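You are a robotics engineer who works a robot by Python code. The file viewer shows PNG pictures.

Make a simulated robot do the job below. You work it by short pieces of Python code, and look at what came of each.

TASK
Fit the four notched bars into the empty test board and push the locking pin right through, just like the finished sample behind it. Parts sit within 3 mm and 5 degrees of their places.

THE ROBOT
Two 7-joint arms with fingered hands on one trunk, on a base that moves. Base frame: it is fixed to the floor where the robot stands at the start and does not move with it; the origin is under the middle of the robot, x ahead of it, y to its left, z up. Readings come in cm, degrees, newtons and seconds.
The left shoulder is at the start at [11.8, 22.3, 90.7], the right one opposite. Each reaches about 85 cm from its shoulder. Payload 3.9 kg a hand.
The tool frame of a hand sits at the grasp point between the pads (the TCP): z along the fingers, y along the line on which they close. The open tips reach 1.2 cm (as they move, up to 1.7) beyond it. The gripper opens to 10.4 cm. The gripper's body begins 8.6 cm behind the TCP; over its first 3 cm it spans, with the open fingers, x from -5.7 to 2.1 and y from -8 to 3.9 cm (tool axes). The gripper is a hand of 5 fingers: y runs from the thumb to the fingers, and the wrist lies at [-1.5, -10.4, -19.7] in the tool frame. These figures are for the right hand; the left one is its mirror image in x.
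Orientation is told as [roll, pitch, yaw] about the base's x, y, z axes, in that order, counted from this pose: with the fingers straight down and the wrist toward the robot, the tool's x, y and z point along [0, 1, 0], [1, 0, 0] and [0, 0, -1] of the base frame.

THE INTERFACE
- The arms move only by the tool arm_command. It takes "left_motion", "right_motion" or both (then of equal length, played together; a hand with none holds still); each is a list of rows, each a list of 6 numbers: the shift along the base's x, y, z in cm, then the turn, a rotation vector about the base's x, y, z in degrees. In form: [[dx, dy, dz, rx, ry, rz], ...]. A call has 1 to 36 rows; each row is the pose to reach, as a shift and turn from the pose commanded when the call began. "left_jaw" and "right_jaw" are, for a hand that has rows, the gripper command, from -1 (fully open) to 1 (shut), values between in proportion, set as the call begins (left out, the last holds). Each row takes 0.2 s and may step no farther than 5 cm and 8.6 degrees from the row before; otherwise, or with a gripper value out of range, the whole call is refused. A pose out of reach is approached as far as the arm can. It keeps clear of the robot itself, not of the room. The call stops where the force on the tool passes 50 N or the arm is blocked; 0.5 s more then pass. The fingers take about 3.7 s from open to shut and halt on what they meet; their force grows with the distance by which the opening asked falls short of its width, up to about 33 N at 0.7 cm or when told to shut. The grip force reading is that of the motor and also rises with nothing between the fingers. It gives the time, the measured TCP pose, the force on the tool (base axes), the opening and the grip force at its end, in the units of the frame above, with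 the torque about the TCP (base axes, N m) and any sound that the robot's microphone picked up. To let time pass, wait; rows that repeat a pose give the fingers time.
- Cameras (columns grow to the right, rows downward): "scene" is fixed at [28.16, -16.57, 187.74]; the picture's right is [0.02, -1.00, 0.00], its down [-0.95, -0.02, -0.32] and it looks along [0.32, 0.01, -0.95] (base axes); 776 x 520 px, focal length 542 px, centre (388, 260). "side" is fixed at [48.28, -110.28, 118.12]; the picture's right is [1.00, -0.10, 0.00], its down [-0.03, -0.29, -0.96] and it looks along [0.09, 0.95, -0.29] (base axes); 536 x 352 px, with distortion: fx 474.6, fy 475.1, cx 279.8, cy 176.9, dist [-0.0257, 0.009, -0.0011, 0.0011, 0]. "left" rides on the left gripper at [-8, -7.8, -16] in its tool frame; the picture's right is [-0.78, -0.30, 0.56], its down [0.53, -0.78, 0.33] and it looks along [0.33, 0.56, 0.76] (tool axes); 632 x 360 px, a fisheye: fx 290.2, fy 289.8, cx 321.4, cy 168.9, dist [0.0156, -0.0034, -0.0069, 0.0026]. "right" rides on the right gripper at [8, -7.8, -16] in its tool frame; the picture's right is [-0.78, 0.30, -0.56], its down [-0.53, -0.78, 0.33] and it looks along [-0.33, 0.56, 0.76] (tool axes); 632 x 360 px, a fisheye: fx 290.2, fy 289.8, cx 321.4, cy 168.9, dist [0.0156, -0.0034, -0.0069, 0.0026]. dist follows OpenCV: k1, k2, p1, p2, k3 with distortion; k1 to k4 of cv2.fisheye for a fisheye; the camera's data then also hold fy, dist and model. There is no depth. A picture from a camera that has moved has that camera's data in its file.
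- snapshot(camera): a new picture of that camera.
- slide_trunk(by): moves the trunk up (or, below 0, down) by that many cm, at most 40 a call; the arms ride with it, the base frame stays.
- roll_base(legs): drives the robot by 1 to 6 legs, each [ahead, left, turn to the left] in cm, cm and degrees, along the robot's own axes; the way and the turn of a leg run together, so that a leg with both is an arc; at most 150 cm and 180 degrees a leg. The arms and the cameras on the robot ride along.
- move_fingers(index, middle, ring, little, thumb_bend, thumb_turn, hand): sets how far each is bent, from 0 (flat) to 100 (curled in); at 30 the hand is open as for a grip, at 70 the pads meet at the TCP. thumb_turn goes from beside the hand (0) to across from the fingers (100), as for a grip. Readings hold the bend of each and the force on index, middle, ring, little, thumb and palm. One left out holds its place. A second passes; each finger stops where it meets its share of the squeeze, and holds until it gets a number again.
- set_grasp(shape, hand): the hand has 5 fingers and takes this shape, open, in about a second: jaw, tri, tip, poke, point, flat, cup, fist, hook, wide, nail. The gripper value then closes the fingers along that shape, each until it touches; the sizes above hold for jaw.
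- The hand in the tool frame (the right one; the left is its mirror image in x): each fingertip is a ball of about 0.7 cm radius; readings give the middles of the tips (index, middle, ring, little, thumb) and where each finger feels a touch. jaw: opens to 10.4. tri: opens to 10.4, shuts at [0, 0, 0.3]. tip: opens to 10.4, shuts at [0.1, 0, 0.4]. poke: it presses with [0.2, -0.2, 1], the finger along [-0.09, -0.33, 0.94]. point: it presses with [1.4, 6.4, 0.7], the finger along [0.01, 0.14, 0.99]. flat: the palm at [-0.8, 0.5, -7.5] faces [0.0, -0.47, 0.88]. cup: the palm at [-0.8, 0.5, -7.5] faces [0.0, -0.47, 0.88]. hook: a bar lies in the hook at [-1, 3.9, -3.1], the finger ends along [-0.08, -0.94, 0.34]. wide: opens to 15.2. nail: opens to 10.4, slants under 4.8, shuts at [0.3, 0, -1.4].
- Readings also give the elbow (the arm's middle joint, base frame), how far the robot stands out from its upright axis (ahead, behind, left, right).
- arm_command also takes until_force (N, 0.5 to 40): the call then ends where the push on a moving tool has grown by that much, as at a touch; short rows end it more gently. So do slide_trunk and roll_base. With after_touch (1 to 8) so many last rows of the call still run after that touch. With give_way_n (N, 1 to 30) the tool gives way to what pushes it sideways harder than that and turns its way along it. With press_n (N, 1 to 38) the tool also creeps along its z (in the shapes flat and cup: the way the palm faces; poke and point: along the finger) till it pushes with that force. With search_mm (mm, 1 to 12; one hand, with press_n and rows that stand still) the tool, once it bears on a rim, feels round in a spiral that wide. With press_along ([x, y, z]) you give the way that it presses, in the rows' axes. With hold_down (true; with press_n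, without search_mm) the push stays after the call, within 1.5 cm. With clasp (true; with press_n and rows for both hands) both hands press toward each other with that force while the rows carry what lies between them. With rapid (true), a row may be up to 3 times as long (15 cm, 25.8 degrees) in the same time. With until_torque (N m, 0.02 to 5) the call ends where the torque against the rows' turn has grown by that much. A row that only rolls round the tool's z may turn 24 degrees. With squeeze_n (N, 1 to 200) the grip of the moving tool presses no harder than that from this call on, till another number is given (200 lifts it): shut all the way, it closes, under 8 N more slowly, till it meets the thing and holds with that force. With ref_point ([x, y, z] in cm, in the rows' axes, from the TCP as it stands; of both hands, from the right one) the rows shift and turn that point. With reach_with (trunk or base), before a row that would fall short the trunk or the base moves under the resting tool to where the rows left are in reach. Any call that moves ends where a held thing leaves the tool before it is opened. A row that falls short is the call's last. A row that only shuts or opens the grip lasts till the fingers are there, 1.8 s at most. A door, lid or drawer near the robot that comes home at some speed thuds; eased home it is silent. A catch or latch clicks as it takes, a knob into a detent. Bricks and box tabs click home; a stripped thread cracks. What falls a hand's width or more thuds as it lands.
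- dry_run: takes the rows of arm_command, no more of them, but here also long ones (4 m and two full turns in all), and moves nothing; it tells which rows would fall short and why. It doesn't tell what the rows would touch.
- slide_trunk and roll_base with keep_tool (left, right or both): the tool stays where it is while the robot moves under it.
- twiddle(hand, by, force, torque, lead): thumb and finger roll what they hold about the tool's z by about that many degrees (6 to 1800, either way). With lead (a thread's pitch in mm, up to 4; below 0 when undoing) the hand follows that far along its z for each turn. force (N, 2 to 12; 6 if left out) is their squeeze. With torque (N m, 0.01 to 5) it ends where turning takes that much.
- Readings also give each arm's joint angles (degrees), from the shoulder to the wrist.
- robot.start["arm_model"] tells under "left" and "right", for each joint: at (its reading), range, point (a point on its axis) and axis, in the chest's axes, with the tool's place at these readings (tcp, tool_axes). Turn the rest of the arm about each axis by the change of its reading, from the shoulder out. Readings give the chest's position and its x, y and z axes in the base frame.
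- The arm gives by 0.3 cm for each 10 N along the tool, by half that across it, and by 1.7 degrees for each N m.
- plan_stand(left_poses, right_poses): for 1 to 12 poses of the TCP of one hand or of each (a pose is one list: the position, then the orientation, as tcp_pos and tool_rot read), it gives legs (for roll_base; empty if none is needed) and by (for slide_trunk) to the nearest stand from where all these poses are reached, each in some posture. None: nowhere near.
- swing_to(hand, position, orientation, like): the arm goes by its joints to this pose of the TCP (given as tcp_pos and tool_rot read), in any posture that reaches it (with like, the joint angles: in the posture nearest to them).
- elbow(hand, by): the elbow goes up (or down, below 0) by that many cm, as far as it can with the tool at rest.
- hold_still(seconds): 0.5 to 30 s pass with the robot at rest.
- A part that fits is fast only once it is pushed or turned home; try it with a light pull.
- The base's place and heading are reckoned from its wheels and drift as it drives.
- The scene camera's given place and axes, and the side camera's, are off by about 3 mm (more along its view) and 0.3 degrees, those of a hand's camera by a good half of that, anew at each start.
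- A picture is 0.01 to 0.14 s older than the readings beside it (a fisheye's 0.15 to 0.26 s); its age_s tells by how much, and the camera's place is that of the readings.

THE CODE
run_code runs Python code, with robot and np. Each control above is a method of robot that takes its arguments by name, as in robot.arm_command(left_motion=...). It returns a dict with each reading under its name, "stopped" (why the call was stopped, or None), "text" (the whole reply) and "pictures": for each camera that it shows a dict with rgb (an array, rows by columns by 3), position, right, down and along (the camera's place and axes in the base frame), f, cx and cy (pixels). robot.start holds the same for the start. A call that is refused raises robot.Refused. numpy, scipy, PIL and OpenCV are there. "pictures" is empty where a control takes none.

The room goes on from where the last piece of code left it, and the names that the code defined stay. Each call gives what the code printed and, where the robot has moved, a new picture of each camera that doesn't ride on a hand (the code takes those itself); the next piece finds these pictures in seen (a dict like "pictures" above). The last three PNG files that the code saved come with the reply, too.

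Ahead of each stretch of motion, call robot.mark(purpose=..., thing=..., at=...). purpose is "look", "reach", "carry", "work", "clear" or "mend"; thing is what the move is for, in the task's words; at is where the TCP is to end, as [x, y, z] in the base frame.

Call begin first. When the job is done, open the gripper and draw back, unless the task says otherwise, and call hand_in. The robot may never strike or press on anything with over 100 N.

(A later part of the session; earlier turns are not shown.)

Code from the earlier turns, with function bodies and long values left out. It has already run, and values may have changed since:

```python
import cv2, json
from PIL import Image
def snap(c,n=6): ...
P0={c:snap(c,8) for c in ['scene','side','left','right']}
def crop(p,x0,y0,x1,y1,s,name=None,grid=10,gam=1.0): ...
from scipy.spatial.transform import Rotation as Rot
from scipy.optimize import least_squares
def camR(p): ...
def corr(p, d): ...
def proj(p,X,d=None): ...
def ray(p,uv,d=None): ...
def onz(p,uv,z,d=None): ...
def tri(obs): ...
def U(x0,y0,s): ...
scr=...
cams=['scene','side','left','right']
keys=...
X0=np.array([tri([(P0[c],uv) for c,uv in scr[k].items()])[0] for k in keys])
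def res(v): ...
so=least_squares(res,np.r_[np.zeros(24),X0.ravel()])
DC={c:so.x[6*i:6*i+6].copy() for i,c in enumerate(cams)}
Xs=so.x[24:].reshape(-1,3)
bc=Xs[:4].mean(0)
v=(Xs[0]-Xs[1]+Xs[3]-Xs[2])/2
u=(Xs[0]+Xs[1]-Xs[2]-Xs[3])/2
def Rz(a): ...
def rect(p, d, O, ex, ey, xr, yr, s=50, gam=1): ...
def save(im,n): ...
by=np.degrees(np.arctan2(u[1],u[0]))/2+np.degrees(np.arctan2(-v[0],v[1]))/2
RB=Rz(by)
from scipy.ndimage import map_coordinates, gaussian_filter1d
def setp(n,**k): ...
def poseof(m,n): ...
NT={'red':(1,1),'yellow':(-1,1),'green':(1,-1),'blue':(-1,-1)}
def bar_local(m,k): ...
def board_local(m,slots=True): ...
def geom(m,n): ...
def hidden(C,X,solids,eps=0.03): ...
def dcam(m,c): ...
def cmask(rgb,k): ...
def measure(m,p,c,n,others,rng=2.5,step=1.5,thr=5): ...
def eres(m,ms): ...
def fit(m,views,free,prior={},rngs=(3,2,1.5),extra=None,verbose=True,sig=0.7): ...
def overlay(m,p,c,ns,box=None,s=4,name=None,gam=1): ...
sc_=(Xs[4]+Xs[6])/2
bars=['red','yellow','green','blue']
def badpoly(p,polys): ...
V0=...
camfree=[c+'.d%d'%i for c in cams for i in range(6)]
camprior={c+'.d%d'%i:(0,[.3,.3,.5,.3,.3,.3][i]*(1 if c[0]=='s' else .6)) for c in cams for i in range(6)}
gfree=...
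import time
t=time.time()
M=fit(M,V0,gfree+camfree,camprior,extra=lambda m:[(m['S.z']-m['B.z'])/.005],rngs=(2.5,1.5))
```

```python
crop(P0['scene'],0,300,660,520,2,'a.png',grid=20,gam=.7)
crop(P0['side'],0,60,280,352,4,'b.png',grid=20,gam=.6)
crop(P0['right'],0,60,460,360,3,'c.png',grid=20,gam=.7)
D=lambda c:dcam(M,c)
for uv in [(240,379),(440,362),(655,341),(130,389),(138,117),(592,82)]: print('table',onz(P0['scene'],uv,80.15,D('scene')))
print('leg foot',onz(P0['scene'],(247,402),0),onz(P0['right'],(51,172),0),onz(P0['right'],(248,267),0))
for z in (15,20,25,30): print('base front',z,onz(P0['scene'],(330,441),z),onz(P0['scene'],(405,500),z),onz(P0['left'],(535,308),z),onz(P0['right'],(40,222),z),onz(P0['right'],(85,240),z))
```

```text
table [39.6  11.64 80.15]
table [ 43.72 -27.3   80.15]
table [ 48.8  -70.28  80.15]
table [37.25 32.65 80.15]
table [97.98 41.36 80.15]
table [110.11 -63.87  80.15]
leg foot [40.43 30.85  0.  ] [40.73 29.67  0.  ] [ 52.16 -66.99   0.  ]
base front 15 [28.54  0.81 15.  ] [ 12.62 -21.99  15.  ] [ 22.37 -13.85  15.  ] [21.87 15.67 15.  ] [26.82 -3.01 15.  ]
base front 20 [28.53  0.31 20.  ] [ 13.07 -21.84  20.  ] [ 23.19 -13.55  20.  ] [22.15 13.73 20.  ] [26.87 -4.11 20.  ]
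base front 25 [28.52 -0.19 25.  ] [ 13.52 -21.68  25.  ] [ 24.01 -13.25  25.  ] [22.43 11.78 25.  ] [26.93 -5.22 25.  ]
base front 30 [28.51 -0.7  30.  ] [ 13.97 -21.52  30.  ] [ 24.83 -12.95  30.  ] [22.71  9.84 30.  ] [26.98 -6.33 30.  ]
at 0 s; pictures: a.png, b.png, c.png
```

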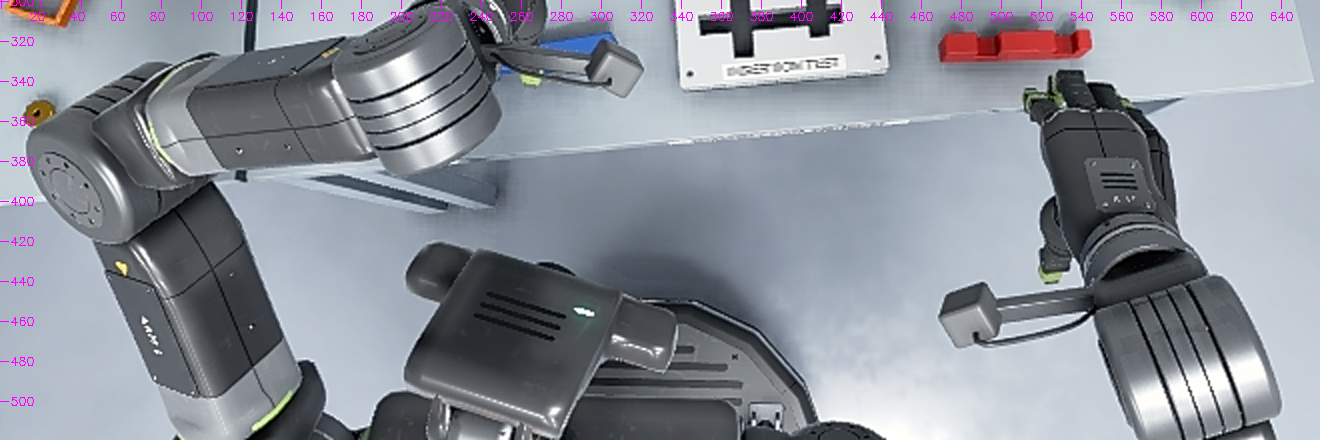

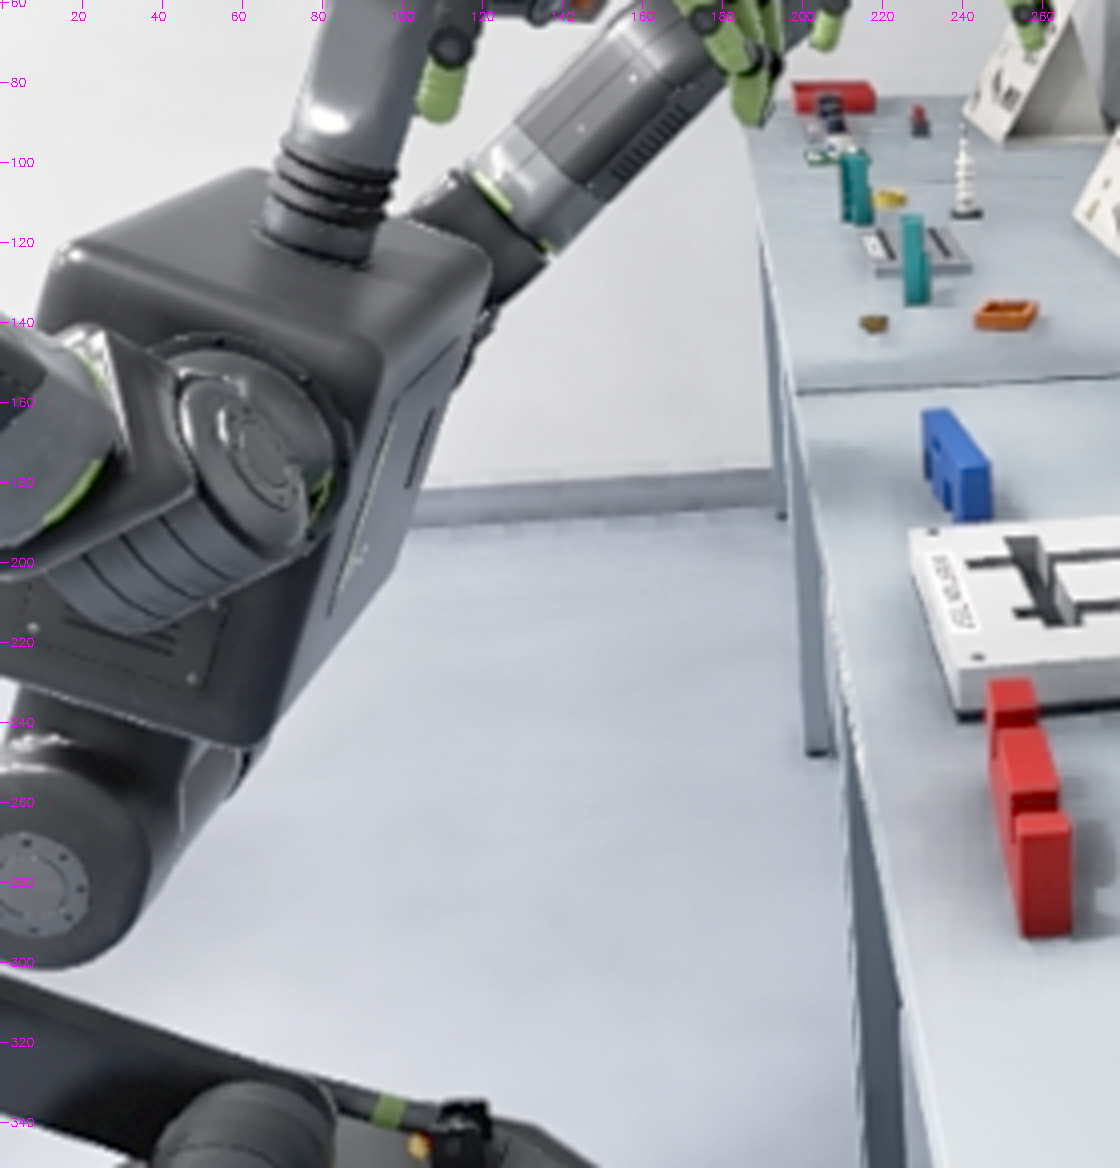

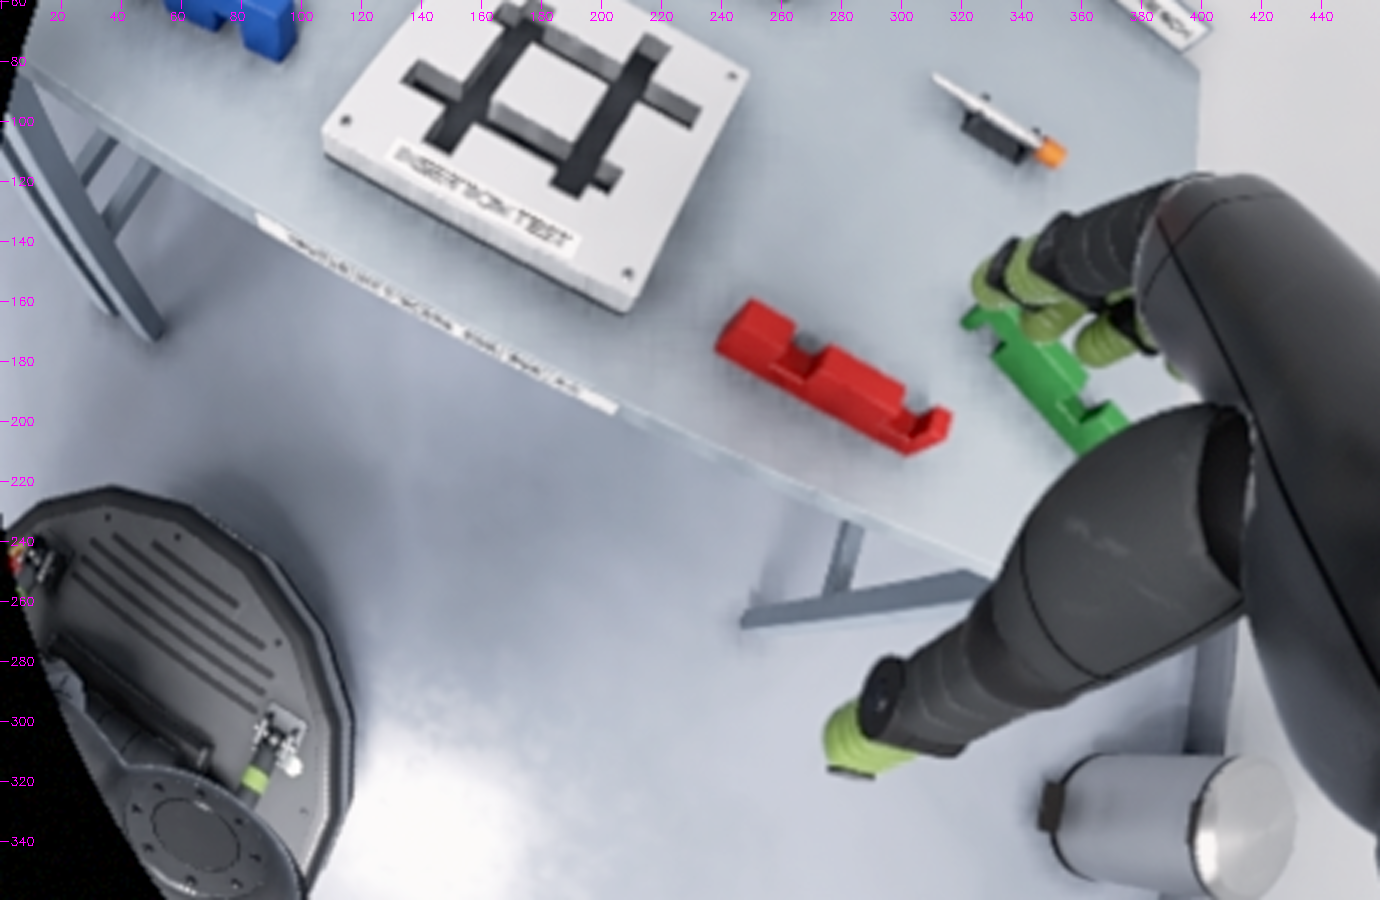

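```python
AM=robot.start['arm_model']
R0=np.array([[0,1,0],[1,0,0],[0,0,-1]],float).T
def Rtool(e): return Rot.from_euler('xyz',e,degrees=True).as_matrix()@R0
def Etool(R): return Rot.from_matrix(R@R0.T).as_euler('xyz',degrees=True)
def rod(a,t):
    K=np.array([[0,-a[2],a[1]],[a[2],0,-a[0]],[-a[1],a[0],0]]);return np.eye(3)+np.sin(t)*K+(1-np.cos(t))*K@K
def fk(h,q):
    a=AM[h];R=np.eye(3);t=np.zeros(3);pts=[];axs=[]
    for i in range(7):
        ax=np.array(a['axis'][i]);ax=ax/np.linalg.norm(ax);p=np.array(a['point'][i]);pts.append(R@p+t);axs.append(R@ax)
        Ri=rod(ax,np.radians(q[i]-a['at'][i]));t=t+R@(p-Ri@p);R=R@Ri
    return R@np.array(a['tcp'])+t,R@np.array(a['tool_axes']).T,np.array(pts),np.array(axs)
def ik(h,p,R,q0,n=60,ns=0.05):
    lo,hi=np.array(AM[h]['range']).T;q=np.array(q0,float);mid=(lo+hi)/2
    for it in range(n):
        x,Rx,pts,axs=fk(h,q);e=np.r_[(p-x)/20,Rot.from_matrix(R@Rx.T).as_rotvec()]
        J=np.r_[np.cross(axs,x-pts).T/20,axs.T];Jp=J.T@np.linalg.inv(J@J.T+1e-3*np.eye(6))
        g=-((q-mid)/((hi-lo)/2))**5*ns*(it<n-8)*3
        dq=Jp@e+(np.eye(7)-Jp@J)@g;dq*=min(1,.4/(np.abs(dq).max()+1e-9));q=np.clip(q+np.degrees(dq),lo,hi)
    return q,np.linalg.norm(e),np.minimum(q-lo,hi-q).min(),pts
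st=robot.start
def tochest(pose,stand=(0,0,0),dz=0,s=None):
    s=s or st;Rc=np.array(s['chest axes']).T;pc=np.array(s['chest position'])+[0,0,dz];Rs=Rz(stand[2]);pc=Rs@pc+[stand[0],stand[1],0];Rc=Rs@Rc
    return Rc.T@(np.array(pose[:3])-pc),Rc.T@Rtool(pose[3:]),Rc,pc
poses=[('redpick','right',[51.4,-40.3,83.5,0,0,3]),('redplace','right',[53.5,-17,84.5,0,0,6.4]),('ypick','left',[91.5,17.7,83.7,0,0,-91]),('yplace','left',[55.5,-13,85,0,0,-83.6]),('gpick','right',[60.6,-54,83.5,0,0,-17]),('gplace','right',[60.3,-17,84.5,0,0,6.4]),('bpick','right',[49,5.3,83.5,0,0,10.5]),('bplace','right',[57.5,-20.5,84.5,0,0,96.4]),('ppick','right',[79.7,-48.3,82.3,0,0,6.4]),('pin0','right',[58.7,-33,84.5,0,0,6.4]),('pin1','right',[57.7,-24,84.5,0,0,6.4])]
for stand,dz in [((0,0,0),0),((22,-4,0),0),((24,-2,0),10),((22,0,-12),0),((22,0,-12),10)]:
    print(stand,dz)
    for n,h,ps in poses:
        p,R,Rc,pc=tochest(ps,stand,dz);q,e,mg,pts=ik(h,p,R,AM[h]['at'])
        print('  ',n,q.round(0),'err %.3f margin %.0f'%(e,mg),'elbow',(Rc@pts[3]+pc).round(0))
```

```text
(0, 0, 0) 0
   redpick [ 24. 103.  13. 114.  92. -64.  26.] err 0.000 margin 30 elbow [ 13. -54.  99.]
   redplace [-19. 132.  59. 121.  87. -63.  66.] err 0.000 margin 15 elbow [ 28. -45. 107.]
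   ypick [121.   6. -62.   5.  98. -93. -87.] err 0.879 margin 3 elbow [44. 30. 94.]
   yplace [116.   5. -69.  75.  96. -76. -13.] err 0.000 margin 28 elbow [44. 23. 94.]
   gpick [ -8. 112.  32.  81.  94. -58.  24.] err 0.000 margin 35 elbow [ 20. -52. 101.]
   gplace [-27. 137.  63. 107.  87. -62.  58.] err 0.000 margin 10 elbow [ 31. -43. 106.]
   bpick [-39. 147.  86. 116.  79. -81.  93.] err 0.662 margin 0 elbow [ 37. -38. 105.]
   bplace [-43. 133.  76.  80. 139. -81. -65.] err 0.000 margin 14 elbow [ 34. -45. 100.]
   ppick [-57. 147.  73.   6. 124. -66. -33.] err 0.166 margin 0 elbow [ 37. -42.  97.]
   pin0 [-10. 119.  41. 106.  96. -56.  32.] err 0.000 margin 28 elbow [ 22. -50. 104.]
   pin1 [-16. 127.  51. 112.  90. -58.  50.] err 0.000 margin 20 elbow [ 26. -48. 106.]
(22, -4, 0) 0
   redpick [115. 127. -52. 144. 110. -77.  23.] err 0.119 margin 0 elbow [ 15. -54.  91.]
   redplace [  9. 133.  69. 144. 110. -67.  94.] err 0.434 margin 0 elbow [ 40. -49. 114.]
   ypick [ 118.   24.  -65.   33.  107. -101.  -74.] err 0.000 margin 14 elbow [64. 30. 94.]
   yplace [121.  15. -68. 124.  93. -72.  30.] err 0.000 margin 20 elbow [65. 25. 96.]
   gpick [ 93. 118. -52. 124.  92. -68.  29.] err 0.000 margin 20 elbow [ 21. -56.  97.]
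   gplace [ -5. 134.  66. 144.  96. -69.  90.] err 0.091 margin 0 elbow [ 45. -49. 112.]
   bpick [  2. 147.  89. 137. 109. -61. 124.] err 0.960 margin 0 elbow [ 44. -42. 117.]
   bplace [-18. 112.  65. 131. 140. -65. -40.] err 0.000 margin 13 elbow [ 44. -56. 101.]
   ppick [ -3. 108.  31.  97. 100. -57.  11.] err 0.000 margin 39 elbow [ 40. -57. 100.]
   pin0 [ 68. 108. -11. 144. 101. -71.  46.] err 0.095 margin 0 elbow [ 28. -57.  99.]
   pin1 [ 24. 119.  39. 144. 102. -66.  72.] err 0.315 margin 0 elbow [ 35. -54. 108.]
(24, -2, 0) 10
   redpick [116. 143. -83. 144.  92. -60.   8.] err 0.331 margin 0 elbow [ 11. -45.  99.]
   redplace [ 33. 119.  27. 144.  89. -60.  94.] err 1.293 margin 0 elbow [ 34. -52. 117.]
   ypick [104.  31. -64.  54. 106. -90. -68.] err 0.000 margin 25 elbow [65. 36. 97.]
   yplace [111.  11. -80. 129.  73. -68.  38.] err 0.000 margin 15 elbow [ 68.  25. 100.]
   gpick [ 94. 124. -76. 127.  81. -50.  28.] err 0.000 margin 17 elbow [ 20. -53. 106.]
   gplace [-16. 128.  53. 144.  68. -69. 104.] err 0.657 margin 0 elbow [ 50. -49. 117.]
   bpick [ -5. 147.  86. 144.  91. -61. 148.] err 1.394 margin 0 elbow [ 49. -40. 126.]
   bplace [ 68.  71. -32. 140. 113. -78. -33.] err 0.000 margin 4 elbow [ 45. -55.  94.]
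   ppick [ 55.  82. -25. 101.  80. -63.   9.] err 0.000 margin 43 elbow [ 40. -57.  97.]
   pin0 [ 88. 118. -60. 144.  78. -54.  43.] err 0.491 margin 0 elbow [ 23. -54. 107.]
   pin1 [ 61. 107. -24. 144.  73. -65.  71.] err 0.915 margin 0 elbow [ 32. -56. 109.]
(22, 0, -12) 0
   redpick [  2.  76.  63. 141.  97. -94.  27.] err 0.000 margin 3 elbow [ 21. -56.  85.]
   redplace [ -2. 135.  71. 144. 101. -63.  86.] err 0.246 margin 0 elbow [ 35. -48. 113.]
   ypick [115.  46. -66.  57. 112. -96. -61.] err 0.000 margin 19 elbow [66. 36. 92.]
   yplace [123.  22. -69. 128.  90. -74.  40.] err 0.000 margin 16 elbow [70. 23. 97.]
   gpick [ 56. 100. -16. 115.  88. -70.  28.] err 0.000 margin 29 elbow [ 21. -56.  96.]
   gplace [-15. 138.  71. 140.  92. -65.  81.] err 0.000 margin 4 elbow [ 40. -48. 111.]
   bpick [  5. 147.  89. 138. 107. -53. 117.] err 0.971 margin 0 elbow [ 34. -42. 118.]
   bplace [-33. 124.  76. 121. 142. -68. -50.] err 0.000 margin 22 elbow [ 40. -53. 102.]
   ppick [-30. 124.  53.  83. 109. -52.   2.] err 0.000 margin 23 elbow [ 39. -53. 102.]
   pin0 [ 21. 111.  26. 138.  99. -60.  41.] err 0.000 margin 6 elbow [ 25. -54. 103.]
   pin1 [  3. 124.  52. 144.  97. -60.  65.] err 0.021 margin 0 elbow [ 31. -52. 109.]
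(22, 0, -12) 10
   redpick [ 82. 115. -60. 144.  83. -46.  27.] err 0.120 margin 0 elbow [ 13. -52. 108.]
   redplace [-24. 137.  65. 144.  67. -69. 105.] err 0.654 margin 0 elbow [ 43. -49. 117.]
   ypick [101.  49. -62.  63. 108. -88. -65.] err 0.000 margin 27 elbow [65. 38. 97.]
   yplace [110.  23. -79. 134.  72. -70.  42.] err 0.000 margin 10 elbow [ 71.  24. 100.]
   gpick [ 66. 100. -45. 119.  77. -54.  34.] err 0.000 margin 25 elbow [ 20. -56. 105.]
   gplace [-33. 141.  65. 144.  64. -67.  97.] err 0.112 margin 0 elbow [ 47. -48. 115.]
   bpick [ -9. 147.  84. 144.  80. -60. 143.] err 1.455 margin 0 elbow [ 40. -43. 125.]
   bplace [-37. 125.  62. 126. 133. -54. -56.] err 0.000 margin 18 elbow [ 41. -53. 110.]
   ppick [-36. 124.  45.  87. 106. -37.   4.] err 0.000 margin 23 elbow [ 40. -54. 110.]
   pin0 [  9. 107.  16. 144.  73. -52.  52.] err 0.036 margin 0 elbow [ 26. -56. 110.]
   pin1 [-14. 123.  44. 144.  65. -57.  83.] err 0.365 margin 0 elbow [ 36. -53. 115.]
at 0 s; pictures: none, as the robot has not moved
```

```python
from scipy.interpolate import PchipInterpolator
S=dict(robot.start)
def upd(r):
    global S
    S.update({k:v for k,v in r.items() if k!='pictures'}); return r
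def pose(h): return np.r_[S[h+'_tcp_pos'],S[h+'_tool_rot']]
def jw(w): return float(np.clip(1-2*w/10.4,-1,1))
def mkrows(h,wps,v=3.0,w=6.0,n=None,start=None):
    p0=pose(h) if start is None else np.array(start,float);Ra=Rtool(p0[3:])
    K=[np.zeros(6)]+[np.r_[np.array(q[:3])-p0[:3],Rot.from_matrix(Rtool(q[3:])@Ra.T).as_rotvec(degrees=True)] for q in wps];K=np.array(K)
    d=np.diff(K,axis=0);s=np.r_[0,np.cumsum(np.maximum(np.linalg.norm(d[:,:3],axis=1)/v,np.linalg.norm(d[:,3:],axis=1)/w)+1e-6)]
    f=PchipInterpolator(s,K)
    n=n or int(min(36,max(2,np.ceil(s[-1]*1.35)+1)))
    t=np.linspace(0,1,2001);vel=np.minimum(1,np.minimum(t/.2,(1-t)/.3));c=np.cumsum(vel);c/=c[-1]
    return f(np.interp(np.arange(1,n+1)/n,t,c)*s[-1]).round(3).tolist()
def show(h,r=None):
    print('stopped:',S['stopped'],'| t',S['clock'],'| pos',S[h+'_tcp_pos'],'rot',S[h+'_tool_rot'],'F',S[h+'_wrist_force'],'T',S[h+'_ft_torque'],'w',S[h+'_grip_width'],'gf',S[h+'_grip_force'],'ff',S[h+'_finger forces'])
def go(h,wps,jaw=None,v=3.0,w=6.0,n=None,hold=0,start=None,**kw):
    rows=mkrows(h,wps,v,w,n,start);rows+=[rows[-1]]*hold
    a={h+'_motion':rows};a.update(kw)
    if jaw is not None: a[h+'_jaw']=jaw
    r=upd(robot.arm_command(**a));show(h);return r
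def dry(h,wps,**k): return robot.dry_run(**{h+'_motion':mkrows(h,wps,**k)})['text']
def mark(p,t,at): robot.mark(purpose=p,thing=t,at=[float(x) for x in at[:3]])
# the low-contrast front edge of the boards is left out of the fits
_bl=board_local
def board_local(m,slots=True):
    E,B=_bl(m,slots);return np.delete(E,3,0),B
def barpt(m,n,x,y,z):
    R,t=poseof(m,n);return R@np.array([x,y,z])+t
g=barpt(M,'red',-0.3,0,M['bar.H']-0.7);yaw=M['red.yaw']-90
pre=np.r_[g+[0,0,5],0,0,yaw];print(pre)
wp=[np.r_[g+[-1.5,0.4,10],0,0,yaw],pre]
print(dry('right',wp))
mark('reach','red bar',g)
r=go('right',wp,jaw=jw(4.5));print(r['text'])
P1={c:snap(c,6) for c in ['right','side','left']}
crop(P1['right'],0,0,632,360,2,'a.png',grid=20)
overlay(M,P1['right'],'right',['B','red','green','blue'],name='b.png');
```

```text
[ 51.38 -40.55  88.99   0.     0.     3.11]
every row is in reach
right fingertips at the last pose, as now bent (base frame): [[56.9, -39.5, 88.8], [57.1, -41.2, 88.7], [57.2, -42.9, 89.1], [57.1, -44.4, 91.0], [45.3, -40.8, 88.9]]
stopped: None | t 3.9 | pos [51.22, -40.54, 89.1] rot [0.4, -0.1, 2.9] F [0.5, 0.3, -0.6] T [-0.03, 0.01, -0.03] w 4.52 gf 0.0 ff [0.0, 0.0, 0.0, 0.0, 0.0, 0.0]
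clock: 3.9
left_tcp_pos: [48.21, 0.99, 109.96]
left_tool_rot: [0.1, 0.1, 0.0]
left_wrist_force: [-0.3, -0.1, -0.3]
left_ft_torque: [0.03, 0.02, 0.01]
left_grip_width: 10.39
left_grip_force: 0.1
left_shape: jaw
left_bend: [30.0, 30.0, 30.0, 30.0, 30.0, 97.0]
left_finger forces: [0.1, 0.1, 0.0, 0.0, 0.1, 0.0]
left_fingertips: [[-0.61, 5.75, 0.33], [1.07, 5.9, 0.35], [2.83, 6.05, -0.01], [4.3, 5.66, -1.92], [0.02, -5.88, 0.27]]
left_joint angles: [152.8, 12.0, -65.6, 80.2, 89.0, -115.3, 68.6]
left_elbow: [35.98, 27.42, 112.24]
right_tcp_pos: [51.22, -40.54, 89.1]
right_tool_rot: [0.4, -0.1, 2.9]
right_wrist_force: [0.5, 0.3, -0.6]
right_ft_torque: [-0.03, 0.01, -0.03]
right_grip_width: 4.52
right_grip_force: 0.0
right_shape: jaw
right_bend: [53.0, 52.0, 52.0, 53.0, 53.0, 100.0]
right_finger forces: [0.0, 0.0, 0.0, 0.0, 0.0, 0.0]
right_fingertips: [[0.52, 3.04, 0.45], [-1.08, 2.99, 0.4], [-2.72, 3.05, 0.0], [-4.21, 3.26, -1.19], [-0.01, -3.09, 0.29]]
right_joint angles: [28.0, 111.9, 12.6, 109.6, 103.8, -63.9, 22.4]
right_elbow: [12.49, -52.29, 103.64]
right joints allow a turn about the tool's z of: [150.0, -140.0]
trunk travel left (down, up): [-5.8, 33.3]
robot x, y, heading: [0.09, 0.12, -0.1]
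stands out: [57.7, 45.6, 34.7, 60.2]
chest position: [8.21, -0.15, 92.11]
chest axes: [[0.9235, 0.0007, -0.3835], [0.0, 1.0, 0.0018], [0.3835, -0.0017, 0.9235]]
at 4 s; pictures: scene, side, a.png, b.png
```

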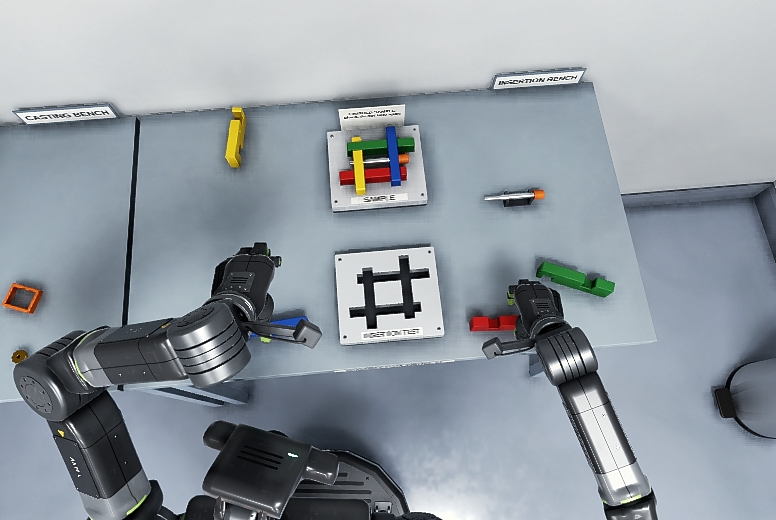

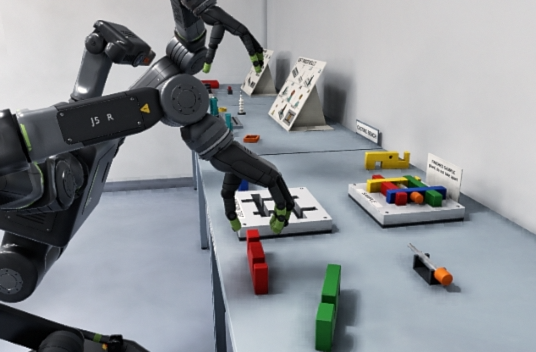

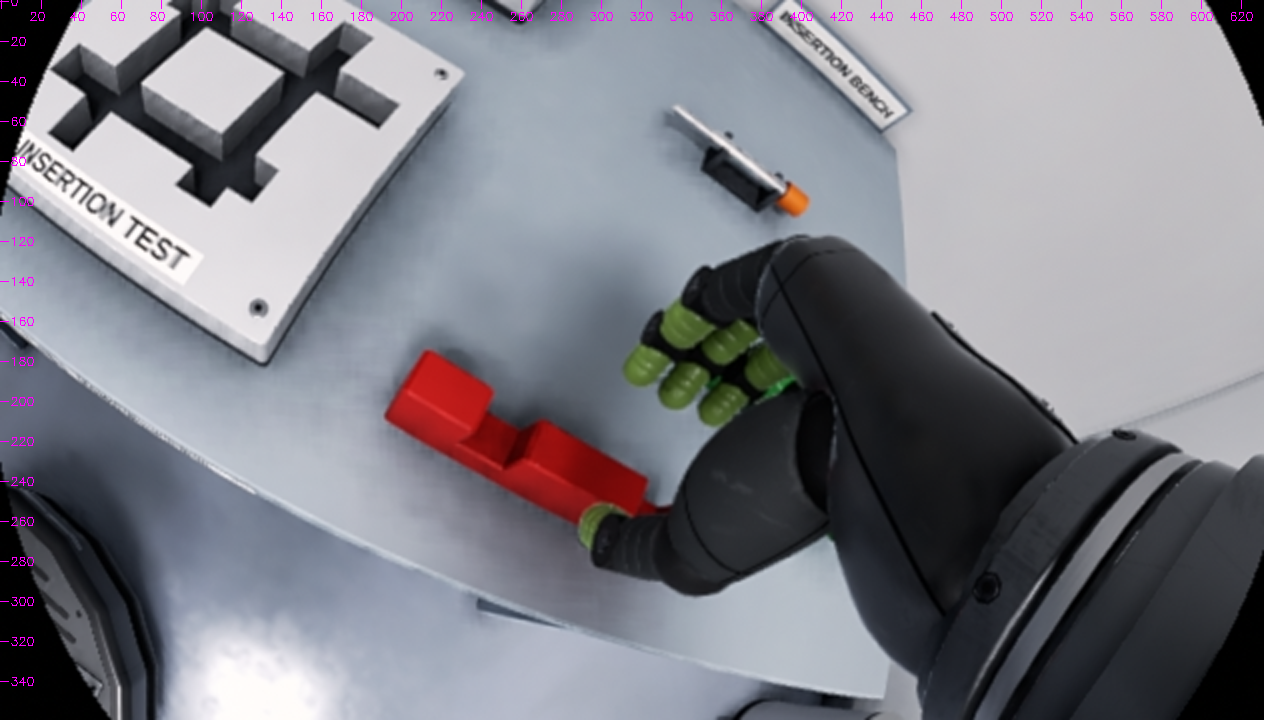

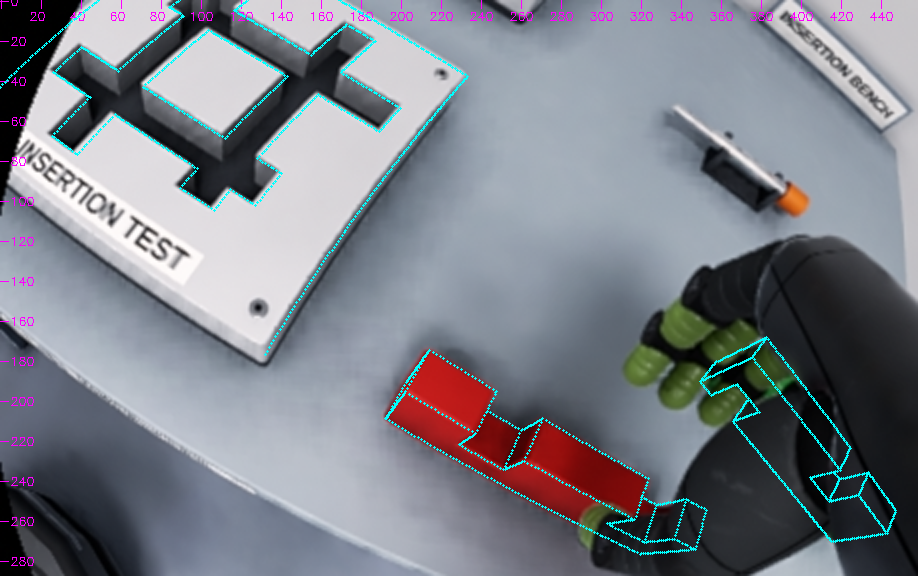

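```python
badpoly(P1['right'],[[(286,250),(310,246),(318,255),(345,245),(350,300),(286,290)],[(0,0),(45,0),(20,50),(5,110),(0,110)]])
def viewpar(c,st=.04,sr=.06):
    fr=[c+'.d%d'%i for i in range(6)];return fr,{k:(0,st if i<3 else sr) for i,k in enumerate(fr)}
VV=list(V0)+[(P1['right'],'right#1',['B','red'])]
f1,p1=viewpar('right#1');vfree=f1;vprior=dict(p1)
M=fit(M,VV,gfree+camfree+vfree,{**camprior,**vprior},extra=lambda m:[(m['S.z']-m['B.z'])/.005],rngs=(3,1.5))
g=barpt(M,'red',-0.3,0,M['bar.H']-0.85);yaw=M['red.yaw']-90;print(g,yaw)
r=go('right',[np.r_[g,0,0,yaw]],v=2)
r=upd(robot.arm_command(right_motion=[[0]*6]*3,right_jaw=1));show('right');print(S['right_fingertips'],S['right_bend']);print([l for l in r['text'].split('\n') if 'touch' in l])
P2={c:snap(c,6) for c in ['right','side']}
overlay(M,P2['right'],'right',['B','red'],name='a.png');
overlay(M,P2['side'],'side',['red'],box=(200,200,320,310),s=8,name='b.png');
```

```text
T.z 80.572(0.177); bar.W 1.937(0.014); bar.H 4.511(0.039); bar.nw 2.139(0.029); bar.nd 2.314(0.040); B.x 56.039(5.880); B.y -16.835(0.678); B.z 83.406(0.169); B.yaw 6.416(0.101); B.a 9.616(5.914); B.b 10.096(0.021); B.sw 1.990(0.008); B.r -2.660(5.914); B.g 4.068(5.914); B.yl 3.741(0.014); B.bl -3.769(0.012); B.r0 -6.155(0.022); B.r1 7.888(0.031); B.g0 -8.526(0.030); B.g1 5.919(0.037); B.y0 -6.238(5.915); B.y1 6.219(5.914); B.b0 -4.851(5.914); B.b1 8.211(5.914); S.x 84.584(5.881); S.y -13.623(0.686); S.z 83.406(0.169); S.yaw 6.438(0.163); red.x 51.245(0.139); red.y -40.067(0.138); red.yaw 93.104(0.123); red.L 13.926(0.060); red.n0 -4.641(0.045); red.n1 2.832(0.035); yellow.x 91.425(0.218); yellow.y 17.405(0.189); yellow.yaw -0.629(0.417); yellow.L 12.281(0.109); yellow.n0 -2.695(0.103); yellow.n1 4.069(0.080); green.x 60.430(0.148); green.y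 -54.107(0.157); green.yaw 73.179(0.171); green.L 14.414(0.082); green.n0 -2.502(0.061); green.n1 5.070(0.097); blue.x 49.125(0.152); blue.y 5.038(0.148); blue.yaw -79.484(0.196); blue.L 12.869(0.078); blue.n0 -4.382(0.092); blue.n1 2.340(0.074); scene.d0 0.268(0.216); scene.d1 -0.021(0.228); scene.d2 0.576(0.210); scene.d3 0.011(0.123); scene.d4 -0.214(0.117); scene.d5 0.180(0.093); side.d0 -0.110(0.187); side.d1 -0.356(0.173); side.d2 0.688(0.245); side.d3 -0.005(0.059); side.d4 0.023(0.096); side.d5 0.018(0.055); left.d0 0.067(0.131); left.d1 -0.045(0.130); left.d2 0.161(0.167); left.d3 -0.085(0.097); left.d4 -0.015(0.114); left.d5 0.045(0.094); right.d0 -0.009(0.131); right.d1 0.031(0.125); right.d2 -0.207(0.159); right.d3 -0.241(0.066); right.d4 0.156(0.059); right.d5 -0.155(0.083); right#1.d0 -0.005(0.033); right#1.d1 0.015(0.033); right#1.d2 0.032(0.038); right#1.d3 -0.003(0.044); right#1.d4 -0.009(0.049); right#1.d5 0.037(0.035)
[('scene', 'B', 421, 0.11), ('scene', 'S', 112, 0.12), ('scene', 'red', 152, 0.18), ('scene', 'green', 168, 0.18), ('scene', 'yellow', 115, 0.15), ('side', 'B', 253, 0.11), ('side', 'S', 68, 0.11), ('side', 'red', 104, 0.09), ('side', 'yellow', 41, 0.17), ('side', 'green', 98, 0.12), ('side', 'blue', 50, 0.09), ('left', 'B', 535, 0.1), ('left', 'S', 81, 0.06), ('left', 'blue', 161, 0.13), ('left', 'red', 100, 0.13), ('right', 'B', 429, 0.09), ('right', 'S', 33, 0.05), ('right', 'blue', 155, 0.09), ('right', 'red', 183, 0.11), ('right', 'green', 84, 0.13), ('right#1', 'B', 587, 0.09), ('right#1', 'red', 268, 0.13)]
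[ 51.26 -40.37  84.23] 3.104417438698249
stopped: None | t 5.2 | pos [51.22, -40.29, 84.27] rot [-0.1, 0.0, 3.4] F [-0.9, -0.2, -0.3] T [0.01, -0.01, -0.02] w 4.52 gf 0.1 ff [0.1, 0.0, 0.1, 0.1, 0.0, 0.1]
stopped: None | t 7.6 | pos [51.23, -40.29, 84.26] rot [0.0, 0.0, 3.4] F [-0.4, 0.0, -0.5] T [0.06, 0.0, 0.04] w 0.99 gf 33.2 ff [18.2, 9.3, 2.4, 0.1, 30.0, 0.0]
[[0.36, 1.5, 0.46], [-1.08, 1.24, 0.39], [-2.69, 0.95, 0.01], [-4.29, 0.9, -1.16], [0.31, -1.55, 0.22]] [64.0, 67.0, 69.0, 70.0, 64.0, 100.0]
['right_touch: [[0.55, 1.02, 0.38], [-0.89, 0.75, 0.39], [-2.58, 0.44, -0.08], -, [0.22, -1.06, 0.26]]']
at 8 s; pictures: scene, side, a.png, b.png
```

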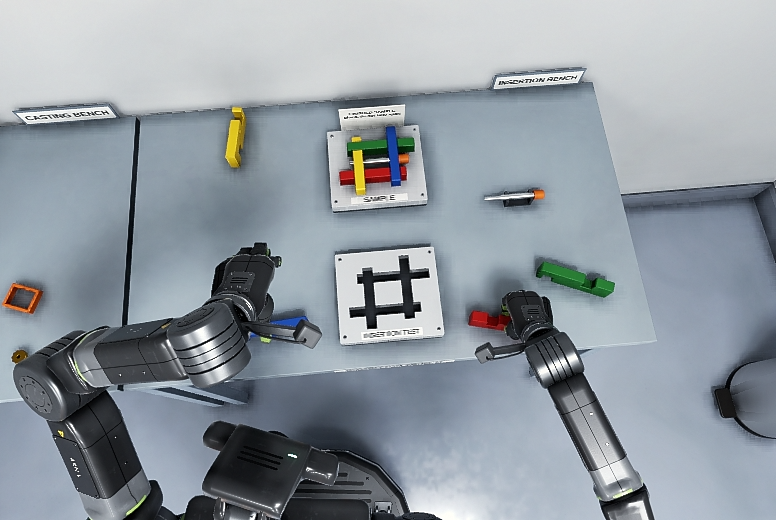

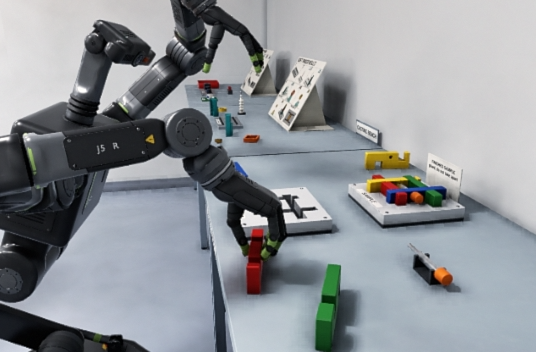

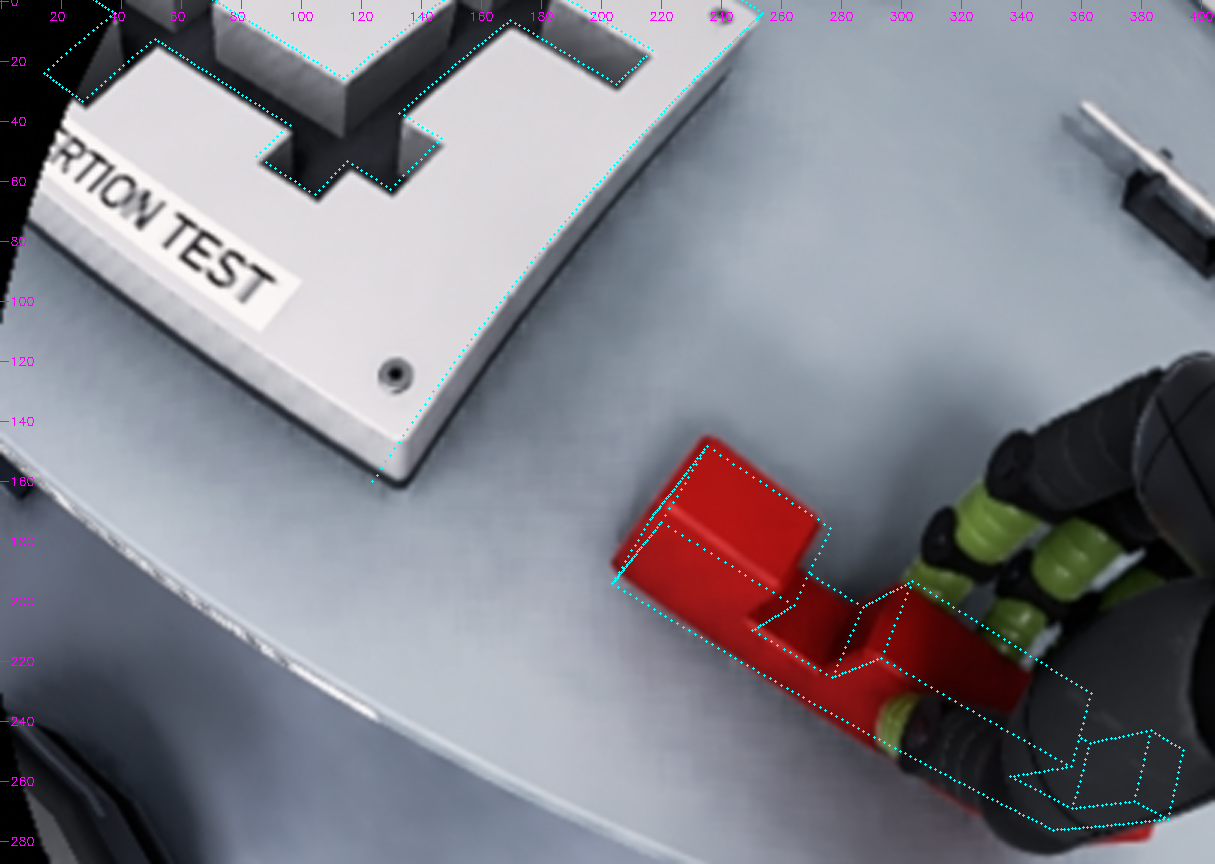

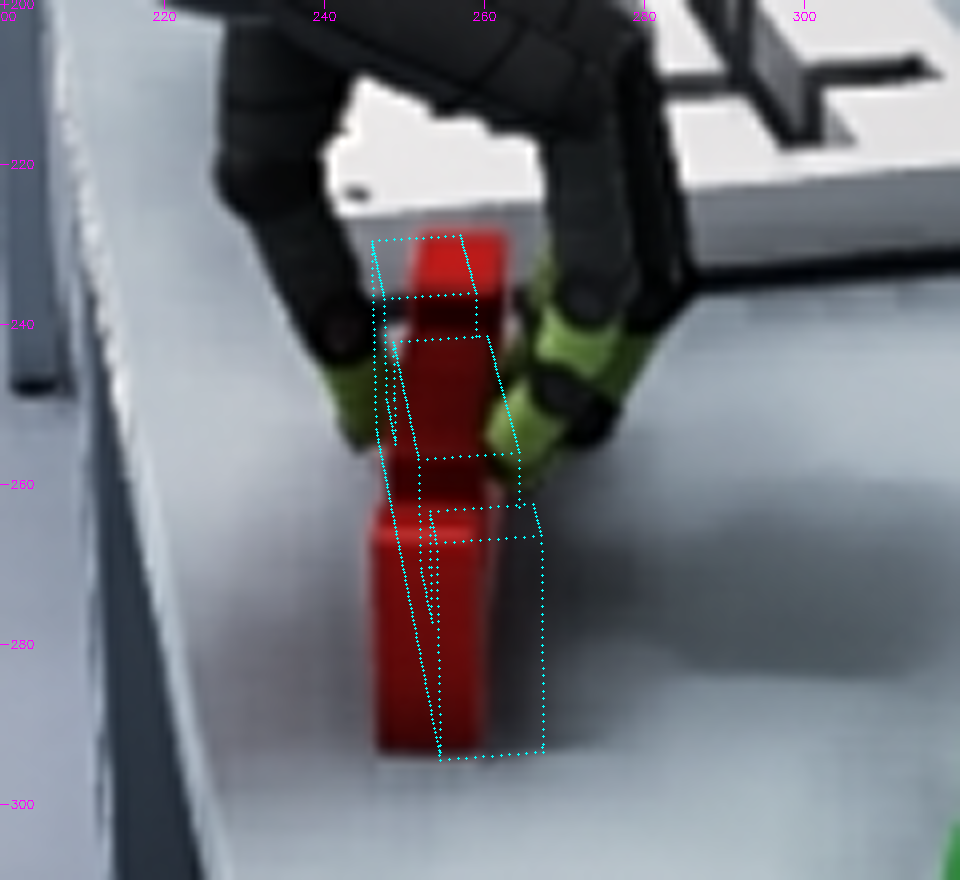

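```python
def shiftB(m,du):
    for k in 'a r g y0 y1 b0 b1'.split(): m['B.'+k]-=du
    for n in 'BS':
        m[n+'.x']+=du*np.cos(np.radians(m[n+'.yaw']));m[n+'.y']+=du*np.sin(np.radians(m[n+'.yaw']))
shiftB(M,(M['B.r']+M['B.g'])/2)
gauge=lambda m:[(m['S.z']-m['B.z'])/.005,(m['B.r']+m['B.g'])/.002]
def autobad(p,hand=True,dil=3):
    hsv=cv2.cvtColor(cv2.GaussianBlur(p['rgb'],(3,3),0),cv2.COLOR_RGB2HSV).astype(int);h,s,v=hsv[...,0]*2,hsv[...,1],hsv[...,2]
    lime=cv2.morphologyEx(((h>66)&(h<100)&(s>70)&(v>25)).astype(np.uint8),cv2.MORPH_OPEN,np.ones((3,3)))
    b=cv2.dilate(lime,np.ones((2*dil+1,2*dil+1)))
    if p.get('model')=='fisheye':
        yy,xx=np.mgrid[:360,:632];b|=(np.hypot(xx-321,yy-169)>317).astype(np.uint8)
    return b
def setbad(p,polys=[]):
    badpoly(p,polys);p['bad']|=autobad(p)
RH=[(290,232),(300,226),(322,232),(338,232),(342,215),(325,212),(302,196),(298,185),(320,150),(380,110),(632,110),(632,360),(420,290),(385,270),(372,272),(350,286),(325,282),(320,266),(292,254)]
setbad(P2['right'],[RH]);setbad(P2['side'],[[(225,200),(243,200),(249,240),(249,257),(240,257)],[(264,200),(290,200),(290,262),(259,262),(259,248),(265,240)]])
P2['scene']=snap('scene',3);setbad(P2['scene'],[[(500,285),(570,285),(570,350),(505,350)]])
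P2['left']=snap('left',6);setbad(P2['left'])
setp('red#2',x=51.1,y=-40.1,z=M['T.z'],yaw=83,rx=2,ry=0)
def posepar(n): return [n+'.'+k for k in ['x','y','z','yaw','rx','ry']]
vfree=[];vprior={}
for c in ['right#1','right#2']:
    f1,p1=viewpar(c,.12,.2);vfree+=f1;vprior.update(p1)
VV=list(V0)+[(P1['right'],'right#1',['B','red']),(P2['right'],'right#2',['B','red#2']),(P2['side'],'side',['red#2']),(P2['scene'],'scene',['red#2']),(P2['left'],'left',['red#2'])]
M=fit(M,VV[-4:],posepar('red#2')+viewpar('right#2')[0],viewpar('right#2',.12,.2)[1],rngs=(5,3,2))
M=fit(M,VV,gfree+camfree+vfree+posepar('red#2'),{**camprior,**vprior},extra=gauge,rngs=(2,1.5))
overlay(M,P2['right'],'right#2',['B','red#2'],name='a.png');
overlay(M,P2['side'],'side',['red#2'],box=(200,200,320,310),s=8,name='b.png');
```

```text
red#2.x 50.992(0.018); red#2.y -39.777(0.028); red#2.z 80.540(0.031); red#2.yaw 88.389(0.150); red#2.rx 0.552(0.239); red#2.ry 0.014(0.280); right#2.d0 0.056(0.034); right#2.d1 -0.001(0.036); right#2.d2 -0.205(0.032); right#2.d3 -0.097(0.080); right#2.d4 0.045(0.090); right#2.d5 -0.214(0.069)
[('right#2', 'B', 365, 0.1), ('right#2', 'red#2', 259, 0.16), ('side', 'red#2', 55, 0.42), ('scene', 'red#2', 36, 0.62), ('left', 'red#2', 101, 0.15)]
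T.z 80.300(0.196); bar.W 1.941(0.012); bar.H 4.558(0.035); bar.nw 2.142(0.022); bar.nd 2.351(0.030); B.x 56.840(0.152); B.y -16.724(0.136); B.z 83.160(0.188); B.yaw 6.376(0.104); B.a 8.957(0.029); B.b 10.148(0.027); B.sw 2.007(0.008); B.r -3.382(0.011); B.g 3.382(0.011); B.yl 3.759(0.015); B.bl -3.789(0.013); B.r0 -6.195(0.021); B.r1 7.928(0.035); B.g0 -8.578(0.029); B.g1 5.952(0.038); B.y0 -6.980(0.028); B.y1 5.543(0.044); B.b0 -5.591(0.020); B.b1 7.546(0.037); S.x 85.527(0.217); S.y -13.508(0.158); S.z 83.160(0.188); S.yaw 6.398(0.174); red.x 51.312(0.143); red.y -40.166(0.142); red.yaw 93.098(0.126); red.L 14.021(0.057); red.n0 -4.652(0.041); red.n1 2.861(0.026); yellow.x 91.704(0.246); yellow.y 17.590(0.209); yellow.yaw -0.707(0.412); yellow.L 12.323(0.112); yellow.n0 -2.685(0.105); yellow.n1 4.087(0.081); green.x 60.530(0.155); green.y -54.265(0.165); green.yaw 73.173(0.174); green.L 14.475(0.085); green.n0 -2.521(0.062); green.n1 5.095(0.097); blue.x 49.194(0.158); blue.y 5.191(0.164); blue.yaw -79.489(0.196); blue.L 12.940(0.084); blue.n0 -4.417(0.091); blue.n1 2.348(0.077); scene.d0 0.230(0.217); scene.d1 -0.075(0.229); scene.d2 0.308(0.230); scene.d3 0.013(0.124); scene.d4 -0.219(0.119); scene.d5 0.155(0.097); side.d0 -0.032(0.191); side.d1 -0.196(0.182); side.d2 0.370(0.274); side.d3 0.016(0.058); side.d4 0.009(0.099); side.d5 0.004(0.056); left.d0 0.020(0.133); left.d1 -0.016(0.132); left.d2 0.217(0.168); left.d3 -0.085(0.099); left.d4 -0.004(0.113); left.d5 0.027(0.095); right.d0 -0.008(0.133); right.d1 0.055(0.128); right.d2 -0.238(0.159); right.d3 -0.188(0.082); right.d4 0.161(0.071); right.d5 -0.164(0.086); right#1.d0 -0.030(0.060); right#1.d1 0.042(0.063); right#1.d2 0.189(0.071); right#1.d3 -0.040(0.083); right#1.d4 -0.018(0.099); right#1.d5 0.043(0.050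); right#2.d0 0.016(0.063); right#2.d1 0.008(0.064); right#2.d2 -0.048(0.077); right#2.d3 -0.080(0.098); right#2.d4 0.012(0.105); right#2.d5 -0.163(0.079); red#2.x 51.061(0.144); red#2.y -39.862(0.145); red#2.z 80.286(0.195); red#2.yaw 88.491(0.182); red#2.rx 0.338(0.280); red#2.ry -0.144(0.316)
[('scene', 'B', 412, 0.1), ('scene', 'S', 103, 0.11), ('scene', 'red', 132, 0.18), ('scene', 'green', 166, 0.19), ('scene', 'yellow', 116, 0.16), ('side', 'B', 247, 0.1), ('side', 'S', 62, 0.11), ('side', 'red', 104, 0.12), ('side', 'yellow', 41, 0.18), ('side', 'green', 97, 0.14), ('side', 'blue', 51, 0.09), ('left', 'B', 524, 0.1), ('left', 'S', 73, 0.08), ('left', 'blue', 162, 0.12), ('left', 'red', 100, 0.12), ('right', 'B', 417, 0.09), ('right', 'S', 28, 0.04), ('right', 'blue', 155, 0.09), ('right', 'red', 183, 0.1), ('right', 'green', 85, 0.15), ('right#1', 'B', 579, 0.09), ('right#1', 'red', 267, 0.14), ('right#2', 'B', 365, 0.1), ('right#2', 'red#2', 248, 0.11), ('side', 'red#2', 54, 0.4), ('scene', 'red#2', 38, 0.3), ('left', 'red#2', 90, 0.15)]
at 8 s; pictures: a.png, b.png
```

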